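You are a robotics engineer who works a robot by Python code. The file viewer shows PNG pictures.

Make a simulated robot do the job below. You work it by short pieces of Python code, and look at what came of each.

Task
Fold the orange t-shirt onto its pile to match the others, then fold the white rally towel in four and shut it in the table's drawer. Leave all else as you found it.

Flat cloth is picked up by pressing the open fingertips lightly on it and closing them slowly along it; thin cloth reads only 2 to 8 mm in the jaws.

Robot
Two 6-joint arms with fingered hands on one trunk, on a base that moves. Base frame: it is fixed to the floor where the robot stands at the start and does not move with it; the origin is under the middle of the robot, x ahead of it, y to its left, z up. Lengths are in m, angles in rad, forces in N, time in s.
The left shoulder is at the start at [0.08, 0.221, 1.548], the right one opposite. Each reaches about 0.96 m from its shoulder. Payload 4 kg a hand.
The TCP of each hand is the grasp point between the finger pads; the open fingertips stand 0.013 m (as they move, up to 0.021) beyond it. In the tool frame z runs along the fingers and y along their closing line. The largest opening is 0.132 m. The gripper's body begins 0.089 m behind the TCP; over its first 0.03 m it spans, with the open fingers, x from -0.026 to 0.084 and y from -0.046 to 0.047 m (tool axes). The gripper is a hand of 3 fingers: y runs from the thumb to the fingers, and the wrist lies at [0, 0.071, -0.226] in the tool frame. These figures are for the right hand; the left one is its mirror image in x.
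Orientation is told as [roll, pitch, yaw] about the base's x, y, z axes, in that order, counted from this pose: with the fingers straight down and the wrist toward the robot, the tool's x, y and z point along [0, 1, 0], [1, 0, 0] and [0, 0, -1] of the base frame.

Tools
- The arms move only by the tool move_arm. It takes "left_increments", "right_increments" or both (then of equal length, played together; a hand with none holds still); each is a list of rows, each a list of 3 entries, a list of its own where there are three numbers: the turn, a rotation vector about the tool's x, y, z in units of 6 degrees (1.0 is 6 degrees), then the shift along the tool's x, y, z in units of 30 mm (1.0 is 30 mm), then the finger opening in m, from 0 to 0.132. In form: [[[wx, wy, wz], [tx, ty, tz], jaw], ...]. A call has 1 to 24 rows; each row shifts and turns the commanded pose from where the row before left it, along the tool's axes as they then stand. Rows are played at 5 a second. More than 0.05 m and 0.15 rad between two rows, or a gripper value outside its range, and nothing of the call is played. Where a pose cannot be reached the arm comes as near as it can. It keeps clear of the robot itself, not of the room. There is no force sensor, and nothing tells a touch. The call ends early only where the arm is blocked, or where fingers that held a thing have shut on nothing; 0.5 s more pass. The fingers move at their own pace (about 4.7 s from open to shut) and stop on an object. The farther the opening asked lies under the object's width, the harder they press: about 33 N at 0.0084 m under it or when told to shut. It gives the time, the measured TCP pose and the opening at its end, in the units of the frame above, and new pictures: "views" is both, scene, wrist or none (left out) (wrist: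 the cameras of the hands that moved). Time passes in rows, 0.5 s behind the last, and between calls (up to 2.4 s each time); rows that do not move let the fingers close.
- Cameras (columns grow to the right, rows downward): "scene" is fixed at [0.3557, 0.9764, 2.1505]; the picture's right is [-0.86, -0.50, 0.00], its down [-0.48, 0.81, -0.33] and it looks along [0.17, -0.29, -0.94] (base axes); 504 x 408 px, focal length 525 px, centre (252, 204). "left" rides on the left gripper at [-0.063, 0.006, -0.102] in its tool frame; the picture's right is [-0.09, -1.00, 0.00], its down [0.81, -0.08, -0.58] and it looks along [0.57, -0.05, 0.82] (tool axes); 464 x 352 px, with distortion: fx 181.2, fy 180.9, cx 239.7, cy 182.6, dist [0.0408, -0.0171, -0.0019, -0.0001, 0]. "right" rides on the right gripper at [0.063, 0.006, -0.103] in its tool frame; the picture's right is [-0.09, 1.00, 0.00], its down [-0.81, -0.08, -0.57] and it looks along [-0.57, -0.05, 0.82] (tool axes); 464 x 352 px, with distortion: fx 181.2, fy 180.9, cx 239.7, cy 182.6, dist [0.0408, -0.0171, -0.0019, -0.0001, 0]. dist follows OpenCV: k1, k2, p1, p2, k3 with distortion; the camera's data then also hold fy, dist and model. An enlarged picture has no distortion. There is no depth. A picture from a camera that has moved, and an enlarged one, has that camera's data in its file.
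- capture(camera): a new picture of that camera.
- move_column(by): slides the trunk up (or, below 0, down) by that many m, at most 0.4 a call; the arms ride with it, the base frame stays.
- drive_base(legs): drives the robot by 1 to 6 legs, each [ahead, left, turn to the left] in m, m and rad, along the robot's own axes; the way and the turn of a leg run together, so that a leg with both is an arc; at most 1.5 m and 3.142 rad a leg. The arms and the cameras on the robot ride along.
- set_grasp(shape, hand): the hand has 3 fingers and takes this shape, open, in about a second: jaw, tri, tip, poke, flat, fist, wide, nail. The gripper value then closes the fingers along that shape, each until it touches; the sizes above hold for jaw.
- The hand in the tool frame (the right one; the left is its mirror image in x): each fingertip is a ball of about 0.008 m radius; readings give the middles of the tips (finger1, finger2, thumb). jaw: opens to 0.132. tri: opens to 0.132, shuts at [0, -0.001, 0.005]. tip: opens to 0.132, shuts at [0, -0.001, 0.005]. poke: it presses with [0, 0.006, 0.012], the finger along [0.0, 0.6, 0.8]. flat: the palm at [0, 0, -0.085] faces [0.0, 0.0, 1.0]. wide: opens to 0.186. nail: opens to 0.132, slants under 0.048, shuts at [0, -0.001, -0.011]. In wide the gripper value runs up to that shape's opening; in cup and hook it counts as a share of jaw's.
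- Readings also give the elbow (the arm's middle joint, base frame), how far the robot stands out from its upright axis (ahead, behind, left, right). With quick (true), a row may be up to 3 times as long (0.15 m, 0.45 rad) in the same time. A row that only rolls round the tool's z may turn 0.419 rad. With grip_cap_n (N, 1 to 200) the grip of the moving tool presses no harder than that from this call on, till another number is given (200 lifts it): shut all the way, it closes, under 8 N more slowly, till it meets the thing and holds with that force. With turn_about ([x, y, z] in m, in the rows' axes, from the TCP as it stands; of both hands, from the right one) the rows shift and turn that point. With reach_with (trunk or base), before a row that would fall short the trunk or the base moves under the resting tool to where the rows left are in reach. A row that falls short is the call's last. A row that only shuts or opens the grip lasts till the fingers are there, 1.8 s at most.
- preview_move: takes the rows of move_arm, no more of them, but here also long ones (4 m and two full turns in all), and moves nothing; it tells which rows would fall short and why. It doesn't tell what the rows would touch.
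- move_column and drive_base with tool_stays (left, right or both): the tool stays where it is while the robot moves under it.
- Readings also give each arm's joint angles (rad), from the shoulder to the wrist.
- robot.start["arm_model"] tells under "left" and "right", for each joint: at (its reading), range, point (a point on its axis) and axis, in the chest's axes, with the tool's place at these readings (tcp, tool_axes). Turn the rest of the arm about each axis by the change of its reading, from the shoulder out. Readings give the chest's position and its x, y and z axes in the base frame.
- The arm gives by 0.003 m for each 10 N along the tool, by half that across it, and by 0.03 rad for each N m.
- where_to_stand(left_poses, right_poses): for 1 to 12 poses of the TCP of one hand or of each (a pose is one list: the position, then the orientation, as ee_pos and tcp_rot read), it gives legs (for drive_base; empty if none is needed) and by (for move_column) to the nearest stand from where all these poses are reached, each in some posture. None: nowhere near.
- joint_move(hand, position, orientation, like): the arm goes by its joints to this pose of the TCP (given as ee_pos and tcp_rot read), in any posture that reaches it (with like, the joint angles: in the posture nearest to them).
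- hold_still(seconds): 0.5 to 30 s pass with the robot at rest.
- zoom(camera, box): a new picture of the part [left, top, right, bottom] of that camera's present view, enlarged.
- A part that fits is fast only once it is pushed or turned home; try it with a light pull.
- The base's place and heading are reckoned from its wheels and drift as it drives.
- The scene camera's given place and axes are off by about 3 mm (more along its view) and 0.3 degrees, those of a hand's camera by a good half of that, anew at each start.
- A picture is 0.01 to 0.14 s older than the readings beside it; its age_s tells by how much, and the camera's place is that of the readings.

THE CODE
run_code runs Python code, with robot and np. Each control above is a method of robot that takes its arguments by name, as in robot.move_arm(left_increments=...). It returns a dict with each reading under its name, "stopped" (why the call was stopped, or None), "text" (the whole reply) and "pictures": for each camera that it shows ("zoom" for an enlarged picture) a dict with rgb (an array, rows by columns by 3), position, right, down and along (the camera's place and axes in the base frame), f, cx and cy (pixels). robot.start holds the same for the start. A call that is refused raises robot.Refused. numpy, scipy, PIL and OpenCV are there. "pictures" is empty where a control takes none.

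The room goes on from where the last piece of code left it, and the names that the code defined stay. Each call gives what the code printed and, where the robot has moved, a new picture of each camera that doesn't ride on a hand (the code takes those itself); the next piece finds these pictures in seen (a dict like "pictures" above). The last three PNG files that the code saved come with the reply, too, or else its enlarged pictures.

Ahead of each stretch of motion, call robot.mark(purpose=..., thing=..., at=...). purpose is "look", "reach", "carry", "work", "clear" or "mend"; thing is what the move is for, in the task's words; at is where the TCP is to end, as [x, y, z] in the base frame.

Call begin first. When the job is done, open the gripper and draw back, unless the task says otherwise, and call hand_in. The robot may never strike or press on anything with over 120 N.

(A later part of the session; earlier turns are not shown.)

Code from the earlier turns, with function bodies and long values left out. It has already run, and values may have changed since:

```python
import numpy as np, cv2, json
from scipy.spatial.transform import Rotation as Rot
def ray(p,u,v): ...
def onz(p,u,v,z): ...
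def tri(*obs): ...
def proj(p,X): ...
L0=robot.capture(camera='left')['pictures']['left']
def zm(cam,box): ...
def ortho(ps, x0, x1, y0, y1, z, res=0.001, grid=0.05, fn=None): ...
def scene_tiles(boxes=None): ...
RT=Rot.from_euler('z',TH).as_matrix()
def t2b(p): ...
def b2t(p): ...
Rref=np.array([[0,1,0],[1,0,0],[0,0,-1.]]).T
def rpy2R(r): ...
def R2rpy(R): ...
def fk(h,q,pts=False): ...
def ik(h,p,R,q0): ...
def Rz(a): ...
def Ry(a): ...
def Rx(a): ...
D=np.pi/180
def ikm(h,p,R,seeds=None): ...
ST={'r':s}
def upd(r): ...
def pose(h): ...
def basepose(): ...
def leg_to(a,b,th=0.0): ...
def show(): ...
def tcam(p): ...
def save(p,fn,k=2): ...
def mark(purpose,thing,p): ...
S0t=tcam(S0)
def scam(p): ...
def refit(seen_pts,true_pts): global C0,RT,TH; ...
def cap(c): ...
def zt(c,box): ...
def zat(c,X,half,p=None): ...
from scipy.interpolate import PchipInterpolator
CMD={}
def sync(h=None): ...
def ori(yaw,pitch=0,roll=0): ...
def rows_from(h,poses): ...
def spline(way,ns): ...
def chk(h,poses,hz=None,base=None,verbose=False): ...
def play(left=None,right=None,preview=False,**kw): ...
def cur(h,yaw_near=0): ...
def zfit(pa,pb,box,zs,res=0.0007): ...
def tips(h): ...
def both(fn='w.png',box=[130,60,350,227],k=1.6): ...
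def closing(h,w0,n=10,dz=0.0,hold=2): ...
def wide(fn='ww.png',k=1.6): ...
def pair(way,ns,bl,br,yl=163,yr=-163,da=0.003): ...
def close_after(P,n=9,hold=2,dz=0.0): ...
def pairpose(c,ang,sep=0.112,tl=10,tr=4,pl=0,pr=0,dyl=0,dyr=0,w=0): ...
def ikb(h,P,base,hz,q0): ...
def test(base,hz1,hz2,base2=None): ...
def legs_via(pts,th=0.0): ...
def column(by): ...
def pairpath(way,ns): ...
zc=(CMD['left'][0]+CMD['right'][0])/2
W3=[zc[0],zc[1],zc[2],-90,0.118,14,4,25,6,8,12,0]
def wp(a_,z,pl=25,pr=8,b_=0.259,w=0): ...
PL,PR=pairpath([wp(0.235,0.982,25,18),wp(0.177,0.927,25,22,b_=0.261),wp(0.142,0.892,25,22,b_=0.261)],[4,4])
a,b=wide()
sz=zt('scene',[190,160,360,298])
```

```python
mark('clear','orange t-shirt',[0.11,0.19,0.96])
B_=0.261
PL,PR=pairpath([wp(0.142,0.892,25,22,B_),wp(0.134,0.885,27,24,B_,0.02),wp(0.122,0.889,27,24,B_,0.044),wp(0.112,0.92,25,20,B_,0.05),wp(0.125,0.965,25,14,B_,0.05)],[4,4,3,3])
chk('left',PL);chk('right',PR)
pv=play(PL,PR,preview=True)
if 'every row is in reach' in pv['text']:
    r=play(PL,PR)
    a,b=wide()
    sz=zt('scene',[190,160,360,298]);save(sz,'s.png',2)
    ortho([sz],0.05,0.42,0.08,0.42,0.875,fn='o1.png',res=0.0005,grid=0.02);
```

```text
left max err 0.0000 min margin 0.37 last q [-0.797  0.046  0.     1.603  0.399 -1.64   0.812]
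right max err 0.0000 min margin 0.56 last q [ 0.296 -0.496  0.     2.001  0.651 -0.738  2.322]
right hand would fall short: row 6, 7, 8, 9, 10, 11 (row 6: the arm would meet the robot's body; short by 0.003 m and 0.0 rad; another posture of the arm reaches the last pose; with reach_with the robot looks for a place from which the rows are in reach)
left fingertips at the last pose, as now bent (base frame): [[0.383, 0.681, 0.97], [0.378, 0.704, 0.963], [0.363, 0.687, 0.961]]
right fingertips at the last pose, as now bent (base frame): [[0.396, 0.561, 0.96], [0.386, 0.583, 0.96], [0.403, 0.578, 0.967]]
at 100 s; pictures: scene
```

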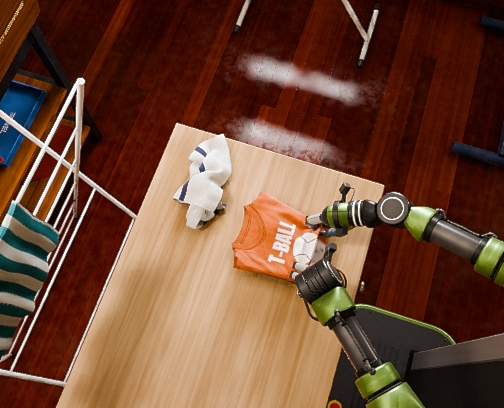

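```python
PL,PR=pairpath([wp(0.142,0.892,25,22,B_),wp(0.134,0.885,27,19,B_,0.02),wp(0.122,0.889,27,15,B_,0.044),wp(0.114,0.92,25,10,B_,0.05),wp(0.13,0.965,25,6,B_,0.05)],[4,4,3,3])
pv=play(PL,PR,preview=True)
if 'every row is in reach' in pv['text']:
    r=play(PL,PR)
    a,b=wide()
    sz=zt('scene',[190,160,360,298]);save(sz,'s.png',2)
    ortho([sz],0.05,0.42,0.08,0.42,0.875,fn='o1.png',res=0.0005,grid=0.02);
```

```text
every row is in reach
left fingertips at the last pose, as now bent (base frame): [[0.387, 0.683, 0.97], [0.383, 0.705, 0.963], [0.368, 0.688, 0.961]]
right fingertips at the last pose, as now bent (base frame): [[0.4, 0.562, 0.96], [0.39, 0.584, 0.962], [0.408, 0.579, 0.966]]
left at [0.127 0.32  0.965] err mm [-2.638 -0.308 -0.   ] rot err deg [-0.001  0.026 -0.041] w 0.0496
right at [0.128 0.201 0.965] err mm [-2.21  -0.892  0.5  ] rot err deg [-0.044 -0.189  0.135] w 0.0492
t 102.9 chest 1.5734 ["left joints allow a turn about the tool's z of: [4.014, -1.745]", "right joints allow a turn about the tool's z of: [0.175, -1.745]"]
at 103 s; pictures: scene, ww.png, s.png, o1.png
```

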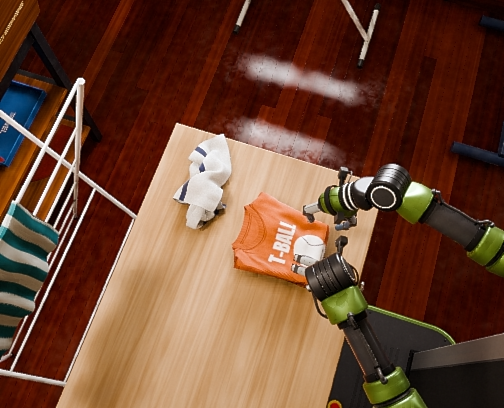

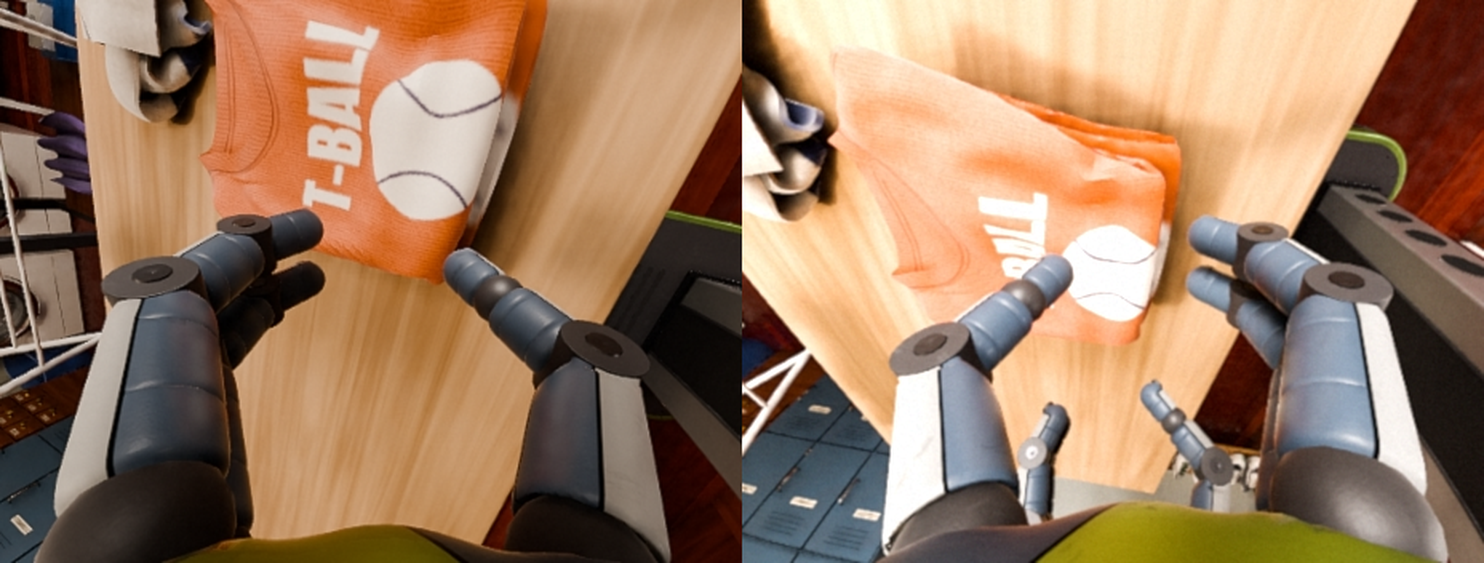

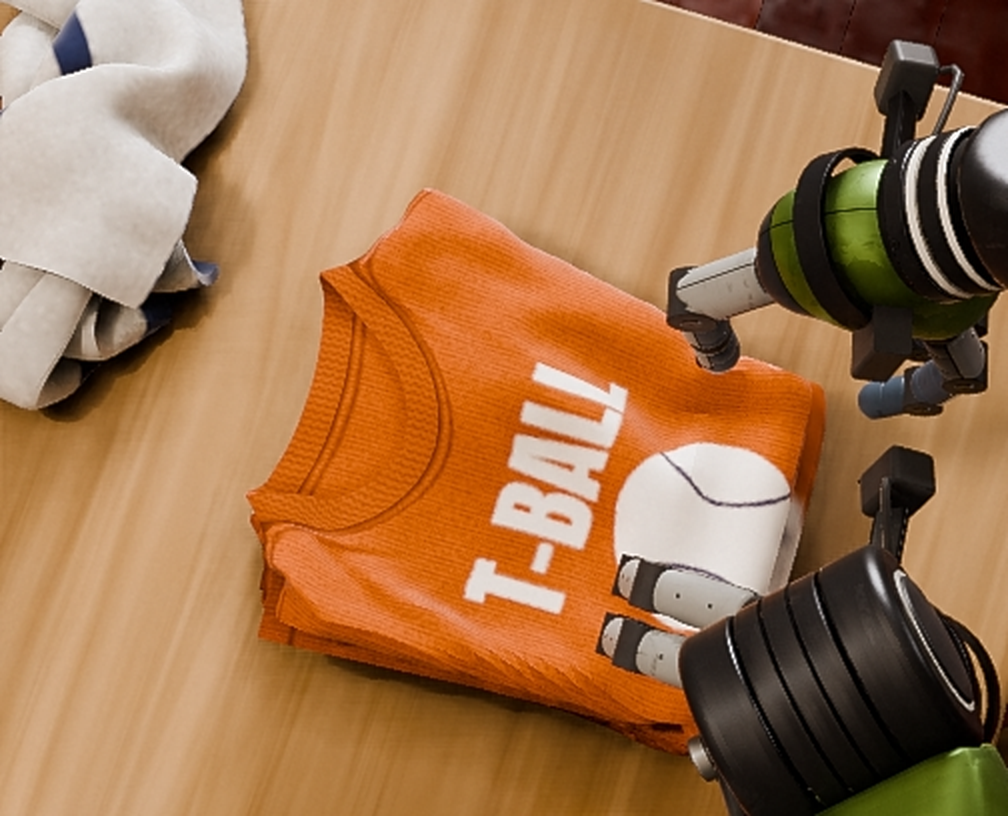

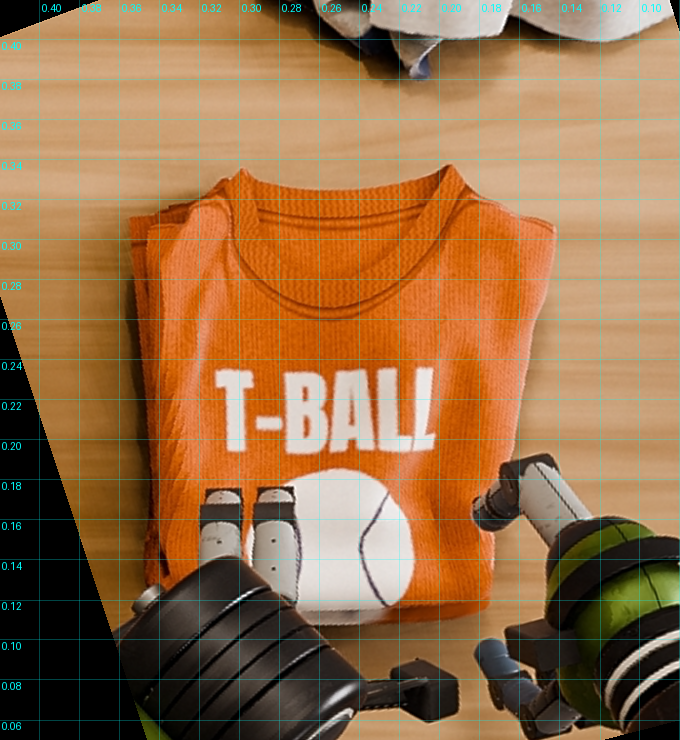

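```python
tz=[zt('scene',[160,125,244,193]),zt('scene',[160,172,244,240])]
ortho(tz,0.37,0.57,-0.03,0.31,0.84,fn='o1.png',res=0.00028,grid=0.02);
x=zt('right',[0,10,200,162]);y=zt('left',[20,0,160,106]);save(np.hstack([x['rgb'],y['rgb']]),'w.png',1.6)
```

```text
at 103 s; pictures: o1.png, w.png
```

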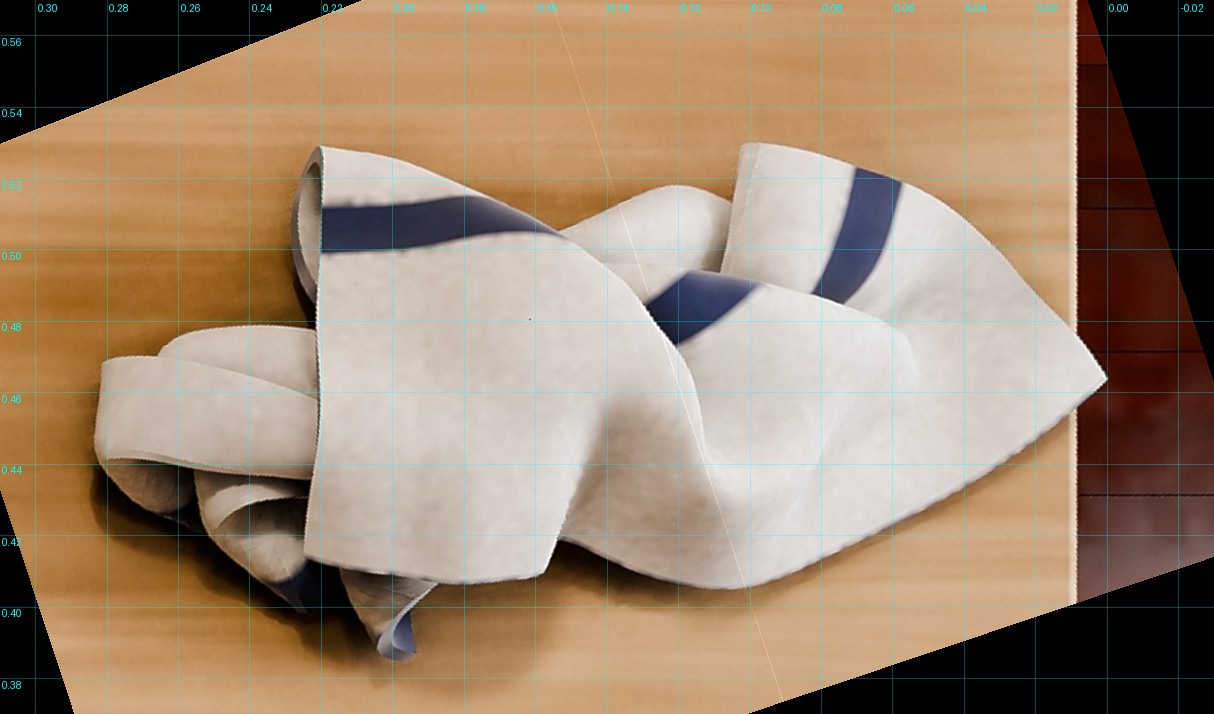

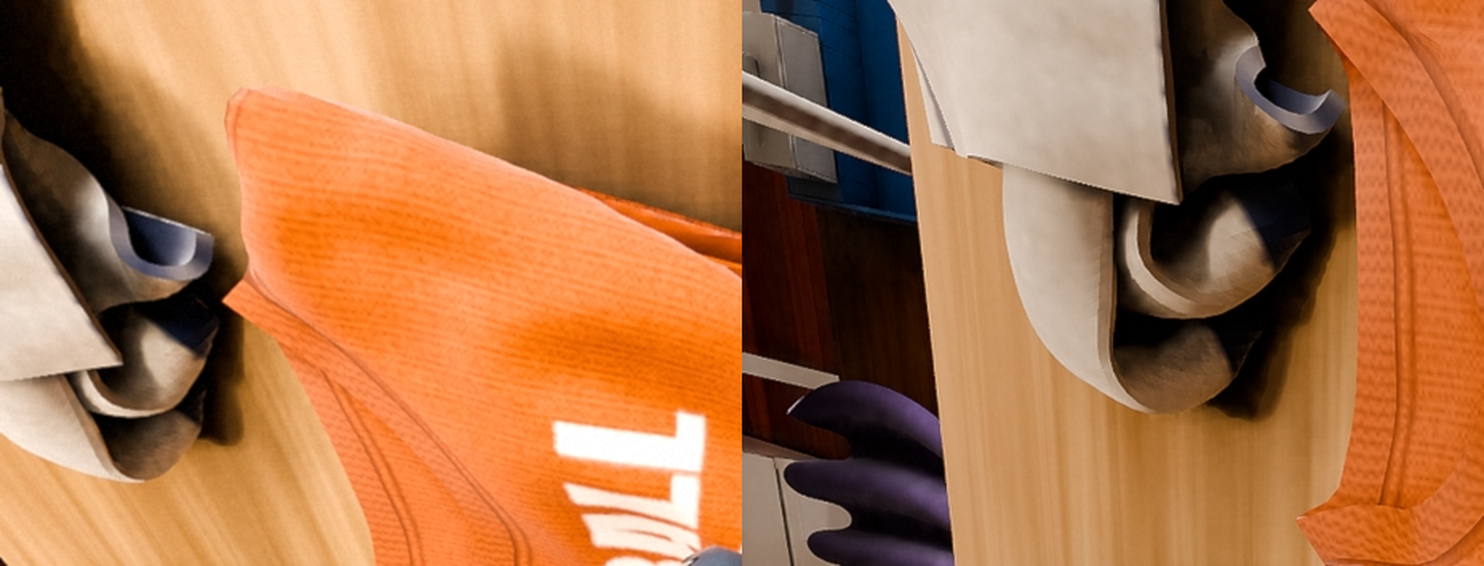

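```python
sz=zt('scene',[190,160,360,298])
print('shoulder',tri((sz,427/2,190/2),(x,243/1.6,92/1.6)))
print('collar tip R',tri((sz,321/2,273/2),(x,223/1.6,299/1.6)))
print('collar tip L',tri((sz,247/2,494/2),(y,(1297-742)/1.6,517/1.6)))
print('A',tri((sz,139/2,306/2),(x,121/1.6,363/1.6)),tri((sz,139/2,306/2),(y,(1179-742)/1.6,203/1.6)))
print('blue tip',tri((sz,218/2,267/2),(x,213/1.6,235/1.6)),tri((sz,218/2,267/2),(y,(1337-742)/1.6,95/1.6)))
L0t=scam(L0)
def sp(a_,b_,z=0.84):return proj(S0t,[a_,b_,z])
print('C',tri((S0t,*sp(0.4635,0.0)),(L0t,515/2,421/2)))
print('stripe at edge',tri((S0t,*sp(0.521,0.064)),(L0t,470/2,487/2)))
print('A from L0',tri((S0t,*sp(0.413,0.224)),(L0t,531/2,608/2)))
xx=zt('right',[0,20,130,119]);yy=zt('left',[30,0,130,76])
save(np.hstack([xx['rgb'],yy['rgb']]),'w.png',1.6)
save(L0['rgb'][195:320,215:330],'l0.png',7)
```

```text
shoulder (array([0.304, 0.147, 0.877]), [0.0029873468893505044, 0.0029873468893505148])
collar tip R (array([0.336, 0.197, 0.877]), [0.0029261752564390783, 0.0029261752564391577])
collar tip L (array([0.335, 0.3  , 0.882]), [0.00038254780124077323, 0.000382547801240838])
A (array([0.409, 0.232, 0.858]), [0.00372214226796989, 0.0037221422679698597]) (array([0.411, 0.229, 0.858]), [0.0007315389193631929, 0.0007315389193631126])
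blue tip (array([0.387, 0.193, 0.824]), [0.004162883150428819, 0.004162883150428705]) (array([0.388, 0.19 , 0.828]), [0.0002978791175774055, 0.00029787911757750397])
C (array([ 0.467, -0.007,  0.824]), [0.0002032216098231503, 0.00020322160982325693])
stripe at edge (array([0.513, 0.075, 0.864]), [0.0019821503854723756, 0.001982150385472434])
A from L0 (array([0.419, 0.234, 0.879]), [0.012573024325516692, 0.012573024325516642])
at 103 s; pictures: w.png, l0.png
```

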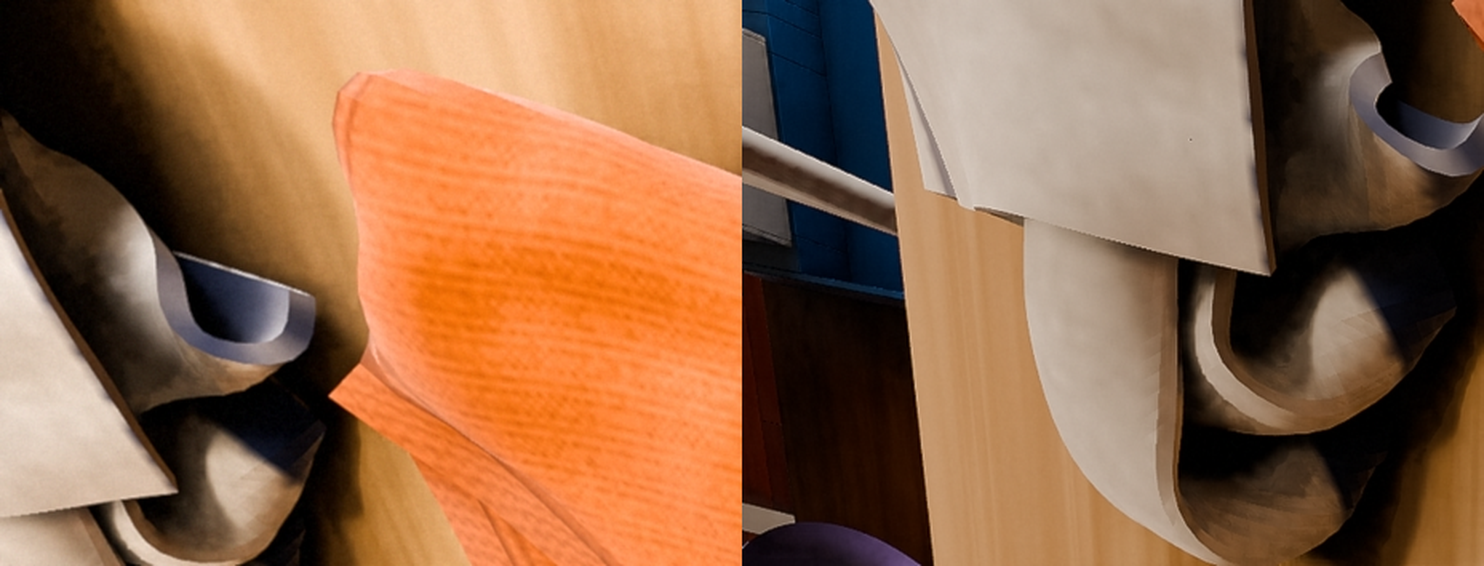

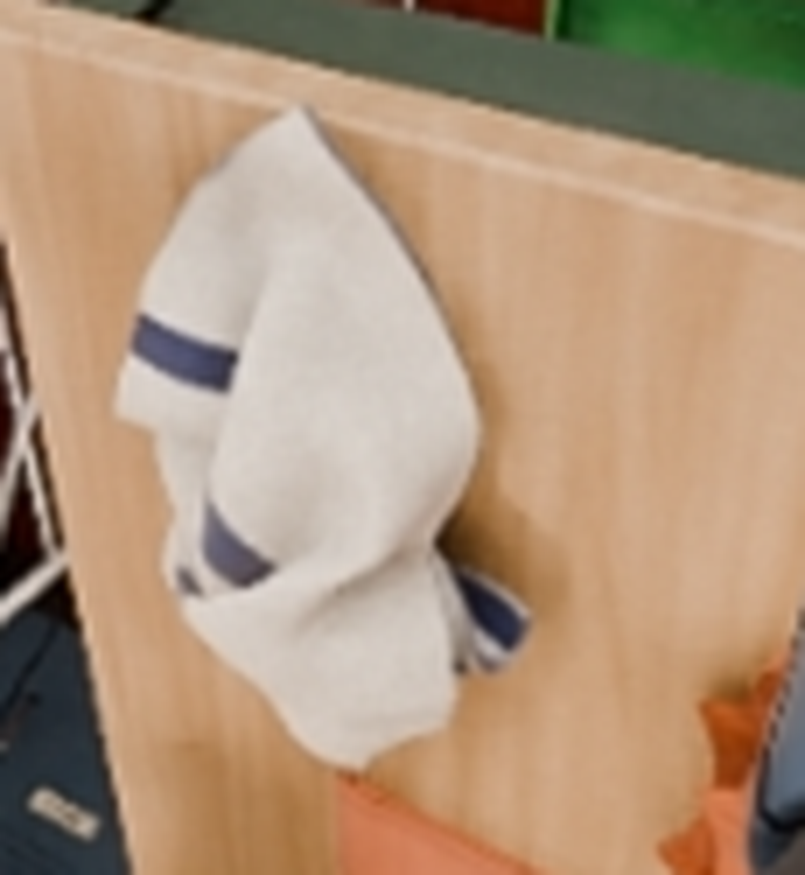

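```python
def t2(r_,l_):return tri((xx,r_[0]/1.6,r_[1]/1.6),(yy,(l_[0]-742)/1.6,l_[1]/1.6))
print('A',t2((176,493),(1272,273)))
print('curl top',t2((155,232),(1372,52)))
print('curl low',t2((250,362),(1450,175)))
print('S top',t2((103,505),(1200,268)))
print('S low',t2((195,562),(1280,432)))
print('edge of lower layer',t2((145,411),(1278,255)))
for u,v in [(60,362),(10,220),(0,515)]:
    pass
szz=tz[1]
def ts(ab,r_):return tri((S0t,*sp(*ab)),(xx,r_[0]/1.6,r_[1]/1.6))
def tl(ab,l_):return tri((S0t,*sp(*ab)),(yy,(l_[0]-742)/1.6,l_[1]/1.6))
print('long edge at loop near side',tl((0.436,0.2235),(1178,256)))
print('long edge at loop far side',tl((0.457,0.221),(1100,238)),tl((0.477,0.2215),(1025,218)))
print('short edge kink',ts((0.41,0.158),(3,200)))
save(tz[1],'a.png',2.2);save(tz[0],'b.png',2.2)
```

```text
A (array([0.398, 0.232, 0.865]), [0.0012906885605121245, 0.0012906885605120796])
curl top (array([0.403, 0.186, 0.839]), [0.0027469088683831945, 0.0027469088683831316])
curl low (array([0.38 , 0.206, 0.846]), [0.0018563377037003137, 0.0018563377037003313])
S top (array([0.409, 0.234, 0.871]), [0.0009765885193991405, 0.0009765885193994011])
S low (array([0.422, 0.256, 0.849]), [0.00029772463326535256, 0.00029772463326551123])
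edge of lower layer (array([0.423, 0.223, 0.844]), [0.0026996420668761074, 0.0026996420668759825])
long edge at loop near side (array([0.432, 0.23 , 0.861]), [0.00018386630508647432, 0.00018386630508633928])
long edge at loop far side (array([0.452, 0.229, 0.863]), [0.0008448745685277696, 0.0008448745685278538]) (array([0.471, 0.229, 0.865]), [0.00013057816116472738, 0.00013057816116480327])
short edge kink (array([0.403, 0.173, 0.864]), [0.0066060327338171975, 0.006606032733817101])
at 103 s; pictures: a.png, b.png
```

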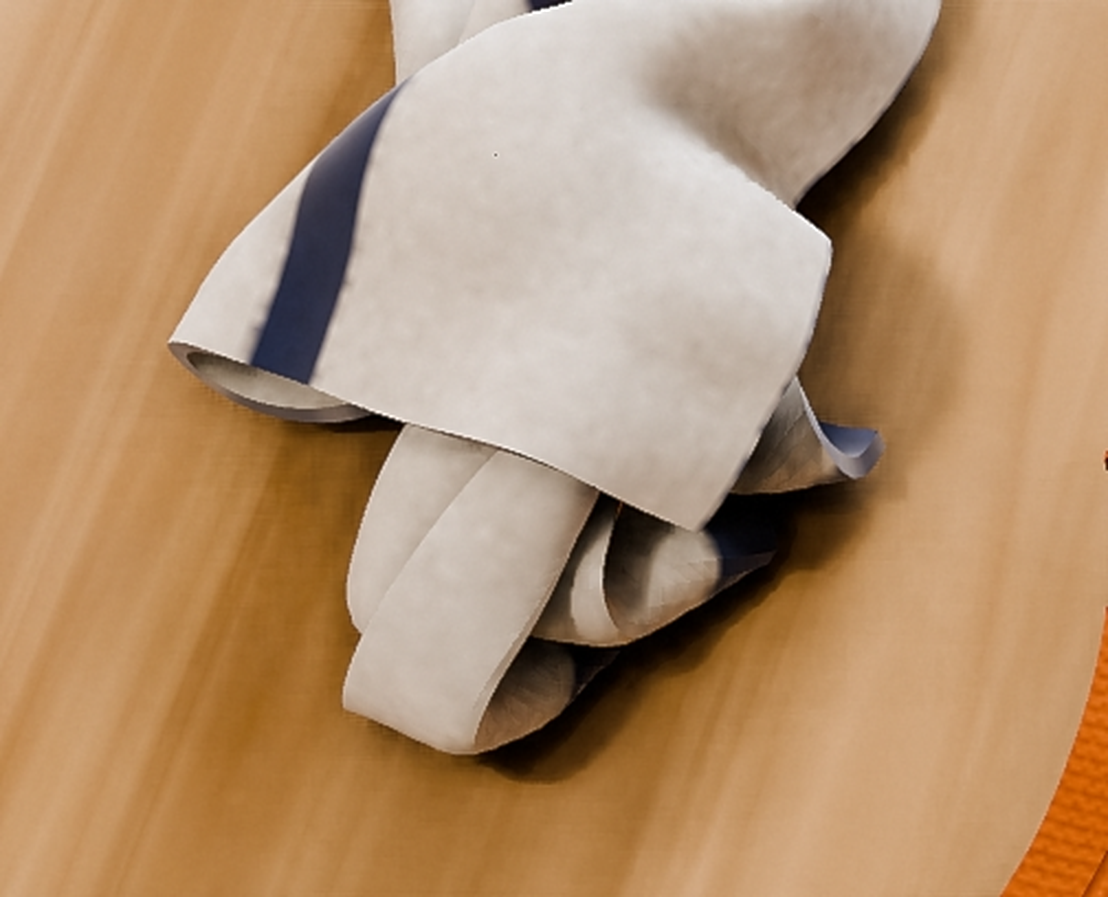

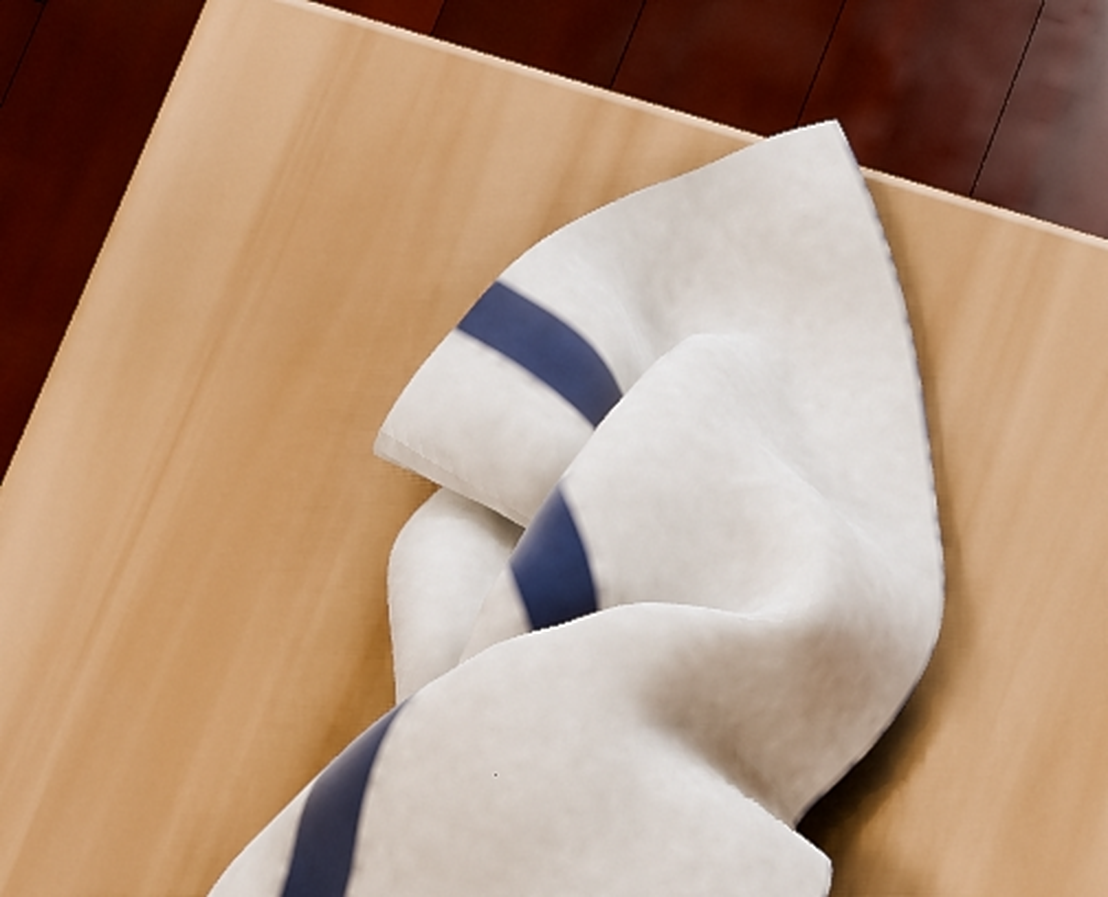

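```python
from scipy.spatial.transform import Slerp
def ori2(yaw,tilt=0,side=0):
    "yaw about the vertical; tilt: fingers point toward the hand's own forward; side: about that forward axis (>0: fingers point to its left)"
    return Rz(yaw*D)@Rx(side*D)@Ry(-tilt*D)@Rref
def path(h,way,ns,start=None):
    "way: list of (p,R,w)"
    W=[start or CMD[h]]+list(way);t=np.r_[0,np.cumsum(ns)];ts=np.arange(1,t[-1]+1)
    f=PchipInterpolator(t,np.array([np.r_[w[0],w[2]] for w in W],float),axis=0)
    sl=Slerp(t,Rot.from_matrix([w[1] for w in W]))
    return [(v[:3],R,float(v[3])) for v,R in zip(f(ts),sl(ts).as_matrix())]
def steps(h,P):
    rows=np.array([np.r_[np.linalg.norm(r[0])*6*D,np.linalg.norm(r[1])*0.03] for r in rows_from(h,P)]);return rows.max(0)
def go(PL=None,PR=None,**kw):
    for h,P in (('left',PL),('right',PR)):
        if P:
            m=steps(h,P);assert kw.get('quick') or (m[0]<=0.15 and m[1]<=0.05),(h,m)
    pv=robot.preview_move(**{k+'_increments':rows_from(k,P[:24]) for k,P in (('left',PL),('right',PR)) if P})
    if 'every row is in reach' not in pv['text']:
        print(pv['text']);raise Exception('not played')
    return play(PL,PR,**kw)
mark('reach','orange t-shirt',[0.274,0.115,0.873])
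PR=path('right',[([0.20,0.135,0.945],ori(-166,-3,4),0.042),([0.268,0.108,0.90],ori(-166,0,4),0.04),([0.274,0.113,0.872],ori(-166,0,4),0.04)],[4,4,3])
PL=path('left',[([0.20,0.36,0.975],ori2(-5,35,-6),0.045),([0.29,0.37,0.985],ori2(-20,42),0.04)],[5,6])
chk('left',PL);chk('right',PR)
r=go(PL,PR)
print(tips('right'))
a,b=wide();save(zt('right',[110,90,370,287]),'w.png',2.2)
```

```text
left max err 0.0000 min margin 0.33 last q [-0.612  0.222  0.     1.409 -0.006 -1.599  0.261]
right max err 0.0000 min margin 0.54 last q [ 0.366  0.136  0.     1.215  0.586 -0.85   2.277]
left at [0.287 0.369 0.986] err mm [-2.722 -0.668  1.1  ] rot err deg [0.2   0.051 0.06 ] w 0.0392
right at [0.272 0.112 0.873] err mm [-1.621 -0.887  1.1  ] rot err deg [ 0.155 -0.087 -0.047] w 0.0416
t 105.7 chest 1.5735 ["left joints allow a turn about the tool's z of: [3.491, -2.618]", "right joints allow a turn about the tool's z of: [0.349, -5.585]"]
[[0.248 0.094 0.867]
 [0.242 0.116 0.869]
 [0.3   0.119 0.87 ]]
at 106 s; pictures: scene, ww.png, w.png
```

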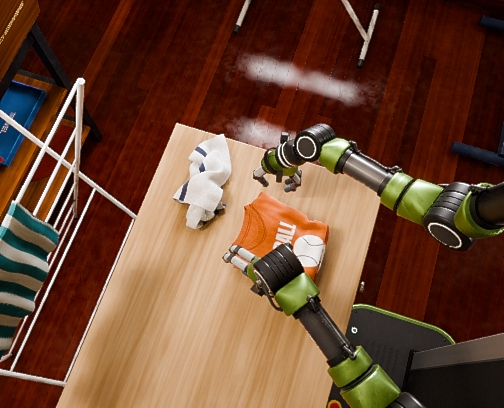

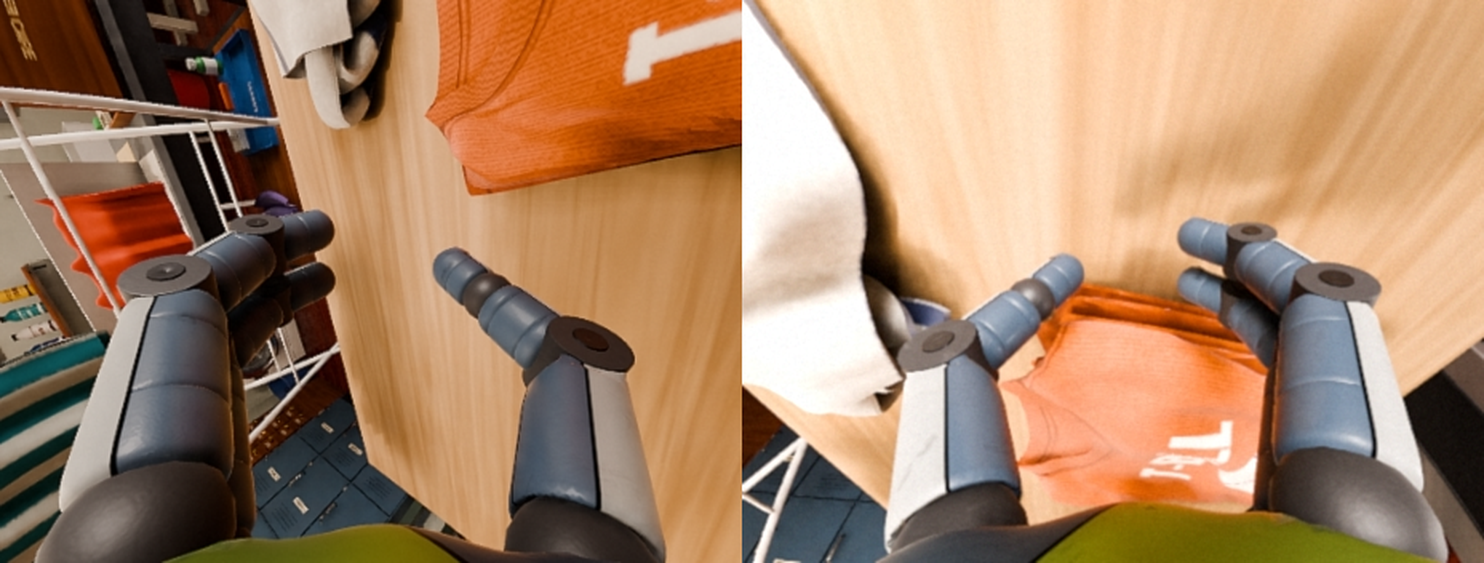

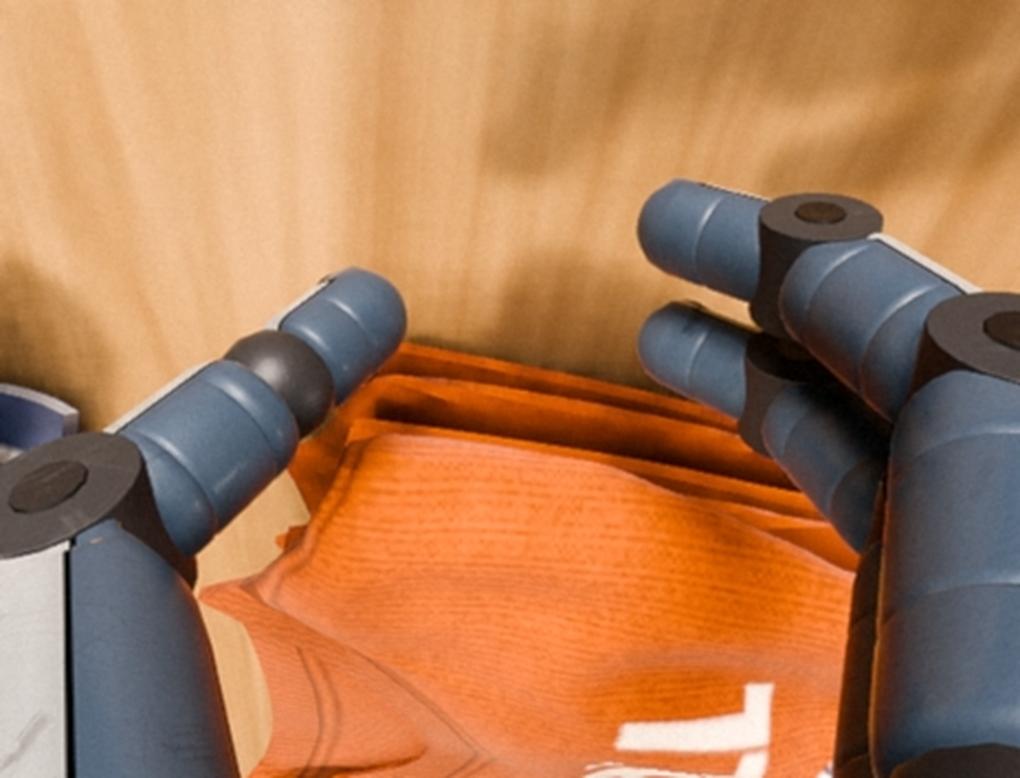

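```python
zz=zt('right',[110,90,370,287]);sz=zt('scene',[190,160,360,298])
print(tri((sz,427/2,190/2),(zz,378/2.2,440/2.2)))
mark('work','orange t-shirt',[0.268,0.16,0.872])
Rn=ori(-166,0,4)
PR=path('right',[([0.268,0.128,0.876],Rn,0.04),([0.268,0.160,0.872],Rn,0.04),([0.268,0.160,0.872],Rn,0.04),([0.275,0.115,0.878],Rn,0.04)],[2,5,1,4])
r=go(None,PR)
save(zt('right',[110,90,370,287]),'w.png',2.2)
sz=zt('scene',[190,160,360,298]);save(sz,'s.png',2)
ortho([sz],0.05,0.42,0.08,0.42,0.875,fn='o1.png',res=0.0005,grid=0.02);
```

```text
(array([0.299, 0.143, 0.875]), [0.006276088208244601, 0.006276088208244658])
right at [0.273 0.114 0.878] err mm [-2.391 -0.579  0.4  ] rot err deg [ 0.266 -0.059 -0.045] w 0.0396
t 108.7 chest 1.5735 ["right joints allow a turn about the tool's z of: [0.349, -5.585]"]
at 109 s; pictures: scene, w.png, s.png, o1.png
```

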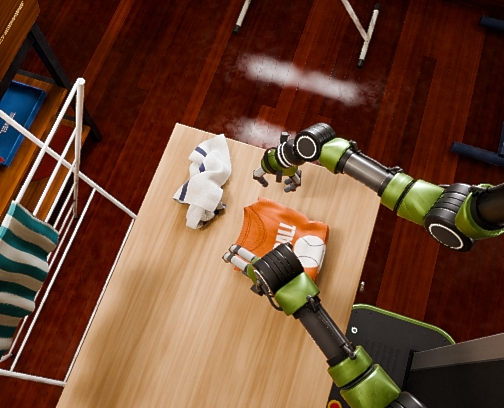

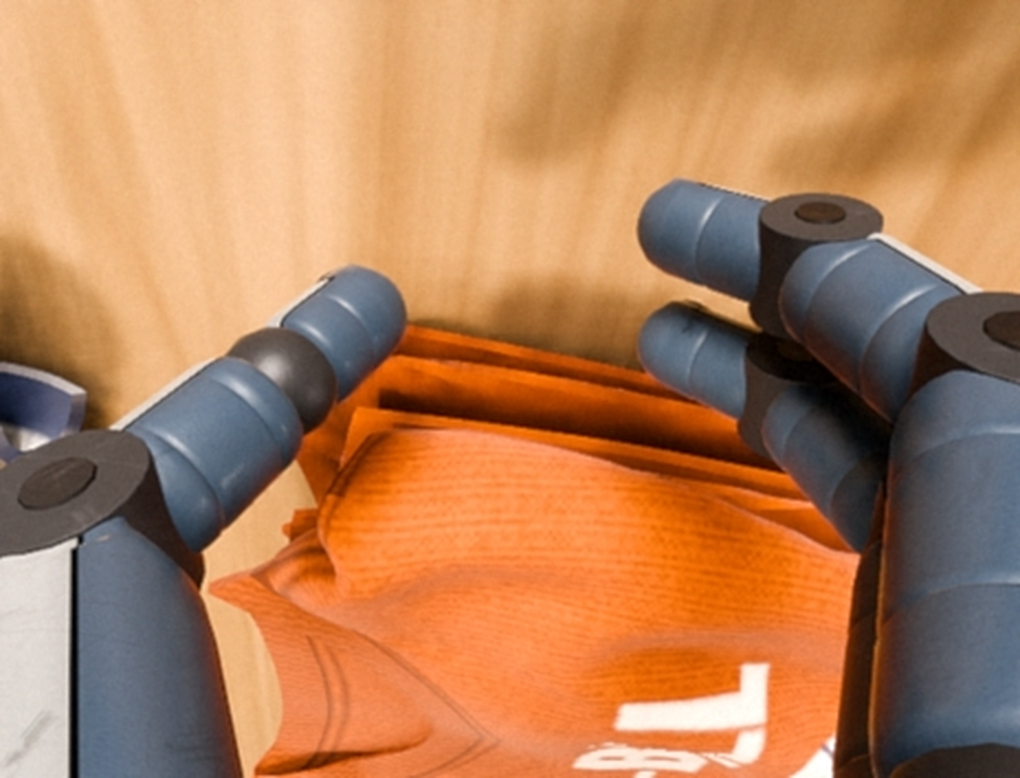

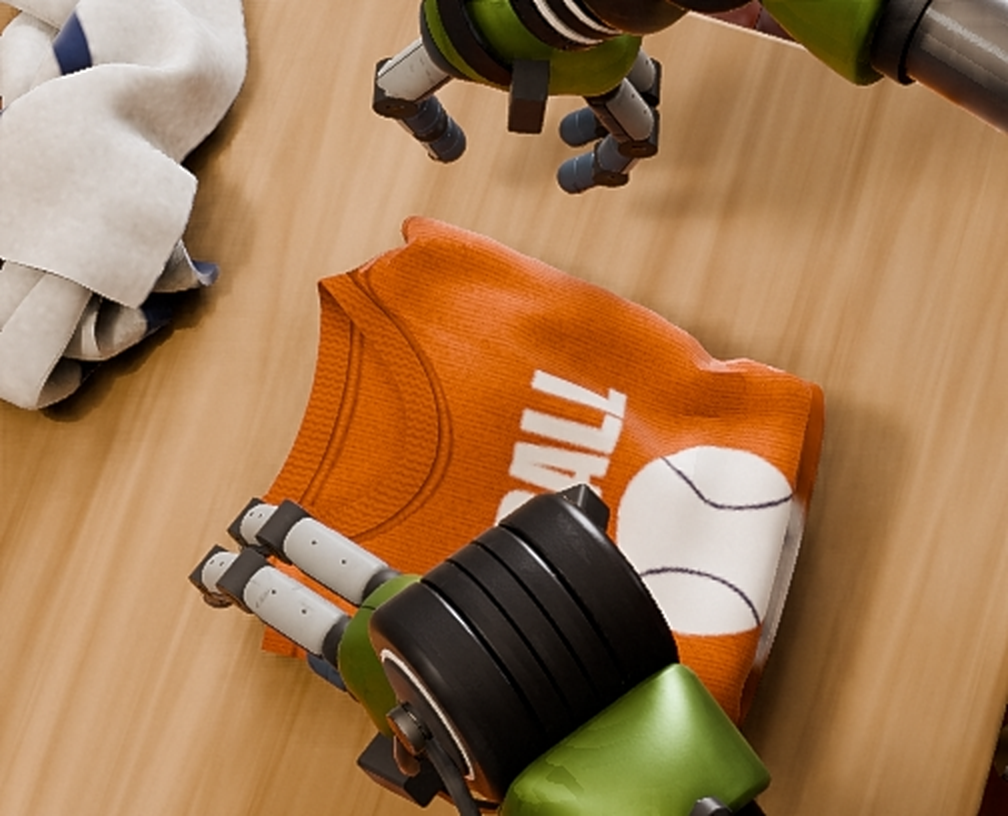

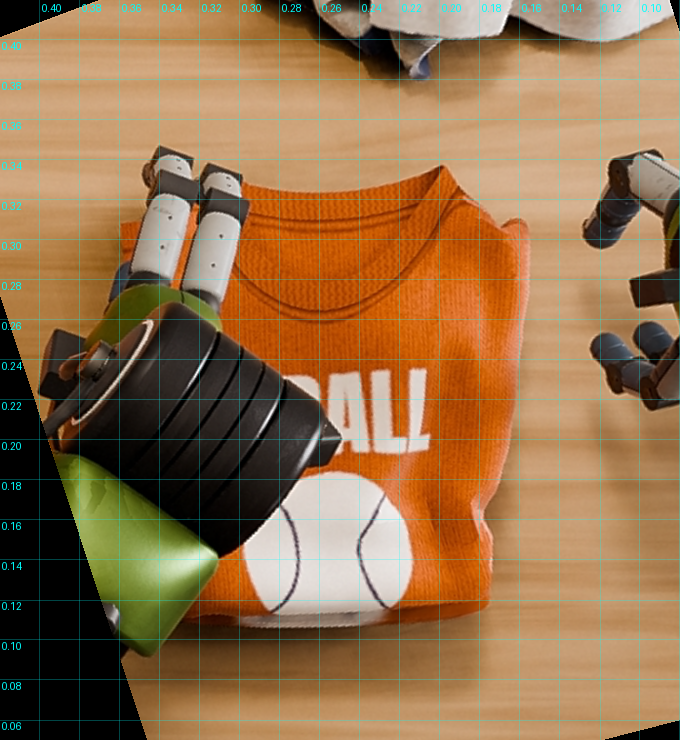

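```python
RC=ori2(60,45);RA=ori2(-28,42)
uC=np.array([0.5,0.866,0])
# right: fingers land at fC (tip centres), thumb outside the table edge
def tcp_for_fingers(f,R,w):return np.array(f)-R@np.array([0,w/2+0.008,0.0055])
def tcp_for_thumb(f,R,w):return np.array(f)-R@np.array([0,-w/2-0.009,0.0036])
pC=tcp_for_fingers([0.472,0.023,0.831],RC,0.042);print(pC,pC+RC@[0,-0.03,0.0036])
PR=path('right',[([0.30,0.07,0.915],ori2(-120,0),0.042),([0.34,0.04,0.935],ori2(-45,25),0.042),([0.385,0.02,0.92],ori2(30,42),0.042)],[6,9,9])
print(steps('right',PR))
chk('right',PR)
for hz in (1.45,1.35,1.28):chk('right',PR[-1:],hz=hz)
PR2=path('right',[([0.445,0.0,0.87],RC,0.042),(pC,RC,0.042),(pC+[0,-0.022,0],RC,0.042)],[5,3,3],start=PR[-1])
for hz in (1.30,1.28,1.25):chk('right',PR2,hz=hz)
PL=path('left',[([0.385,0.255,0.935],RA,0.036)],[24])
chk('left',PL)
PL2=path('left',[([0.413,0.208,0.866],RA,0.036)],[5],start=PL[-1])
for hz in (1.30,1.28,1.25):chk('left',PL2,hz=hz)
```

```text
[0.46  0.002 0.814] [ 0.45  -0.014  0.791]
[0.152 0.013]
right max err 0.0000 min margin 0.32 last q [ 0.492  0.554  0.     0.709  0.029 -1.245 -1.023]
right max err 0.0602 min margin 0.00 last q [0.366 0.45  0.    1.292 2.862 1.724 2.213]
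right max err 0.0561 min margin 0.00 last q [0.374 0.512 0.    1.494 2.862 1.995 2.134]
right max err 0.0611 min margin 0.00 last q [0.378 0.521 0.    1.627 2.862 2.007 2.102]
right max err 0.0727 min margin 0.00 last q [0.416 1.191 0.    0.035 2.862 1.209 1.775]
right max err 0.0727 min margin 0.00 last q [0.415 1.22  0.    0.035 2.862 1.255 1.759]
right max err 0.0727 min margin 0.00 last q [0.409 0.95  0.    0.693 2.862 1.629 1.674]
left max err 0.0147 min margin 0.18 last q [-0.655  0.847  0.     0.211 -0.    -0.989  0.161]
left max err 0.0000 min margin 0.11 last q [-0.686  0.869  0.     0.793 -0.004 -1.628  0.196]
left max err 0.0000 min margin 0.06 last q [-0.686  0.87   0.     0.85  -0.004 -1.685  0.195]
left max err 0.0012 min margin 0.00 last q [-0.686  0.88   0.     0.918 -0.005 -1.764  0.195]
at 109 s; pictures: none, as the robot has not moved
```

```python
def chk(h,poses,hz=None,base=None,verbose=False,q=None):
    r=ST['r'];cp=b2t(r['chest position']);CA=RT.T@np.array(r['chest axes']).T
    if base is not None: cp=np.array([base[0]+0.004,base[1],cp[2]]);CA=Rz(base[2])
    if hz: cp[2]=hz
    q=np.array(r[h+'_joint angles'] if q is None else q);res=[]
    for p,R,w in poses:
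        q,e,mg=ik(h,CA.T@(np.array(p)-cp),CA.T@R,q);res.append((e,mg,q))
        if verbose:print(np.array(p),round(e,4),round(mg,2),q)
    print(h,'hz',hz,'max err %.4f min margin %.2f'%(max(x[0] for x in res),min(x[1] for x in res)),'last q',q)
    return q
PR=path('right',[([0.30,0.07,0.915],ori2(-120,0),0.042),([0.345,0.04,0.935],ori2(-47,24),0.042),([0.40,0.01,0.915],ori2(25,42),0.042)],[6,9,9])
print(steps('right',PR))
q=chk('right',PR)
for hz in (1.45,1.35,1.30,1.28):chk('right',PR[-1:],hz=hz,q=q)
PR2=path('right',[([0.445,0.0,0.87],RC,0.042),(pC,RC,0.042),(pC+[0,-0.022,0],RC,0.042)],[5,3,3],start=PR[-1])
for hz in (1.32,1.30,1.28):chk('right',PR2,hz=hz,q=q)
PL=path('left',[([0.355,0.28,0.95],RA,0.036)],[24])
q=chk('left',PL)
PL2=path('left',[([0.413,0.208,0.866],RA,0.036)],[5],start=PL[-1])
for hz in (1.32,1.30,1.28):chk('left',PL[-1:]+PL2,hz=hz,q=q)
```

```text
[0.148 0.012]
right hz None max err 0.0000 min margin 0.33 last q [ 0.487  0.632  0.     0.554  0.028 -1.165 -0.932]
right hz 1.45 max err 0.0000 min margin 0.37 last q [ 0.486  0.493  0.     1.166  0.026 -1.638 -0.919]
right hz 1.35 max err 0.0000 min margin 0.10 last q [ 0.486  0.527  0.     1.403  0.027 -1.909 -0.911]
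right hz 1.3 max err 0.0051 min margin 0.00 last q [ 0.488  0.561  0.     1.486  0.034 -2.007 -0.911]
right hz 1.28 max err 0.0146 min margin 0.00 last q [ 0.492  0.564  0.     1.52   0.045 -2.007 -0.914]
right hz 1.32 max err 0.0127 min margin 0.08 last q [ 0.527  1.053  0.     0.212  0.08  -1.224 -1.579]
right hz 1.3 max err 0.0074 min margin 0.03 last q [ 0.529  1.08   0.     0.212  0.084 -1.269 -1.587]
right hz 1.28 max err 0.0038 min margin 0.00 last q [ 0.53   1.108  0.     0.212  0.086 -1.312 -1.593]
left hz None max err 0.0000 min margin 0.42 last q [-0.653  0.598  0.     0.724 -0.003 -1.288  0.164]
left hz 1.32 max err 0.0052 min margin 0.00 last q [-0.686  0.874  0.     0.725 -0.004 -1.565  0.196]
left hz 1.3 max err 0.0142 min margin 0.00 last q [-0.686  0.869  0.     0.793 -0.004 -1.628  0.196]
left hz 1.28 max err 0.0230 min margin 0.00 last q [-0.686  0.87   0.     0.85  -0.004 -1.685  0.195]
at 109 s; pictures: none, as the robot has not moved
```

```python
NB=(-0.19,0.385,0.0);a0,b0,t0=basepose();dB=np.array([NB[0]-a0,NB[1]-b0,0]);print(dB)
hR=np.array([0.425,-0.005,0.925]);hL=np.array([0.385,0.25,0.94])
PR=path('right',[([0.29,0.085,0.91],ori2(-120,0),0.042),([0.32,0.065,0.93],ori2(-47,24),0.042),(hR-dB,ori2(25,42),0.042)],[6,9,9])
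PL=path('left',[(hL-dB,RA,0.036)],[24])
qR=chk('right',PR);qL=chk('left',PL)
PR2=path('right',[([0.448,-0.005,0.87],RC,0.042),(pC,RC,0.042),(pC+[0,-0.022,0],RC,0.042)],[5,3,3],start=(hR,ori2(25,42),0.042))
PL2=path('left',[([0.413,0.208,0.866],RA,0.036)],[5],start=(hL,RA,0.036))
for hz in (1.42,1.40,1.38):
    chk('right',[(hR,ori2(25,42),0)]+PR2,hz=hz,base=NB,q=qR);chk('left',[(hL,RA,0)]+PL2,hz=hz,base=NB,q=qL)
```

```text
[ 0.069 -0.06   0.   ]
right hz None max err 0.0000 min margin 0.29 last q [ 0.447  0.35   0.     1.054  0.025 -1.382 -0.886]
left hz None max err 0.0000 min margin 0.41 last q [-0.652  0.406  0.     1.012 -0.003 -1.383  0.163]
right hz 1.42 max err 0.0000 min margin 0.16 last q [ 0.495  0.69   0.     0.594  0.089 -1.286 -1.567]
left hz 1.42 max err 0.0000 min margin 0.16 last q [-0.677  0.513  0.     1.072 -0.004 -1.553  0.188]
right hz 1.4 max err 0.0000 min margin 0.11 last q [ 0.495  0.649  0.     0.731  0.086 -1.381 -1.559]
left hz 1.4 max err 0.0000 min margin 0.11 last q [-0.677  0.509  0.     1.137 -0.004 -1.614  0.188]
right hz 1.38 max err 0.0000 min margin 0.06 last q [ 0.495  0.624  0.     0.835  0.085 -1.46  -1.552]
left hz 1.38 max err 0.0000 min margin 0.06 last q [-0.677  0.509  0.     1.196 -0.004 -1.673  0.188]
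at 109 s; pictures: none, as the robot has not moved
```

```python
mark('reach','white rally towel',[0.46,0.0,0.815])
r=go(PL,PR)
r=upd(robot.drive_base(legs=[leg_to(NB[0],NB[1],0.0)]));show()
r=upd(robot.move_column(by=-0.165,tool_stays='both'));show();print(r['text'].split('\n')[-1])
sync();CMD['left'][2]=0.036;CMD['right'][2]=0.042
a,b=wide()
sz=zt('scene',[150,100,320,238]);save(sz,'s.png',2)
```

```text
left at [0.313 0.309 0.941] err mm [-2.674 -1.191  0.7  ] rot err deg [ 0.21  -0.239  0.097] w 0.036
right at [0.354 0.054 0.926] err mm [-1.773 -0.997  0.7  ] rot err deg [ 0.005 -0.312  0.113] w 0.043
t 114.1 chest 1.5735 ["left joints allow a turn about the tool's z of: [3.142, -2.618]", "right joints allow a turn about the tool's z of: [4.189, -1.571]"]
left [0.38  0.247 0.942] [  0.401 -42.227 -28.515] w 0.036 q [-0.665  0.386  0.     1.049 -0.012 -1.398  0.178]
right [ 0.419 -0.009  0.928] [ -0.286 -42.284  24.884] w 0.043 q [ 0.457  0.328  0.     1.094  0.03  -1.395 -0.897]
base [-0.192  0.393 -0.005] chest z 1.5735 t 116.1 stopped None
left [0.382 0.245 0.941] [  0.401 -42.112 -28.515] w 0.036 q [-0.665  0.386  0.     1.538 -0.012 -1.885  0.171]
right [ 0.421 -0.011  0.927] [ -0.115 -42.227  24.77 ] w 0.043 q [ 0.457  0.321  0.     1.592  0.031 -1.885 -0.883]
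base [-0.192  0.393 -0.005] chest z 1.4083 t 119.2 stopped None
chest axes: [[0.9747, 0.2233, -0.0026], [-0.2233, 0.9747, 0.0013], [0.0028, -0.0007, 1.0]]
at 119 s; pictures: scene, ww.png, s.png
```

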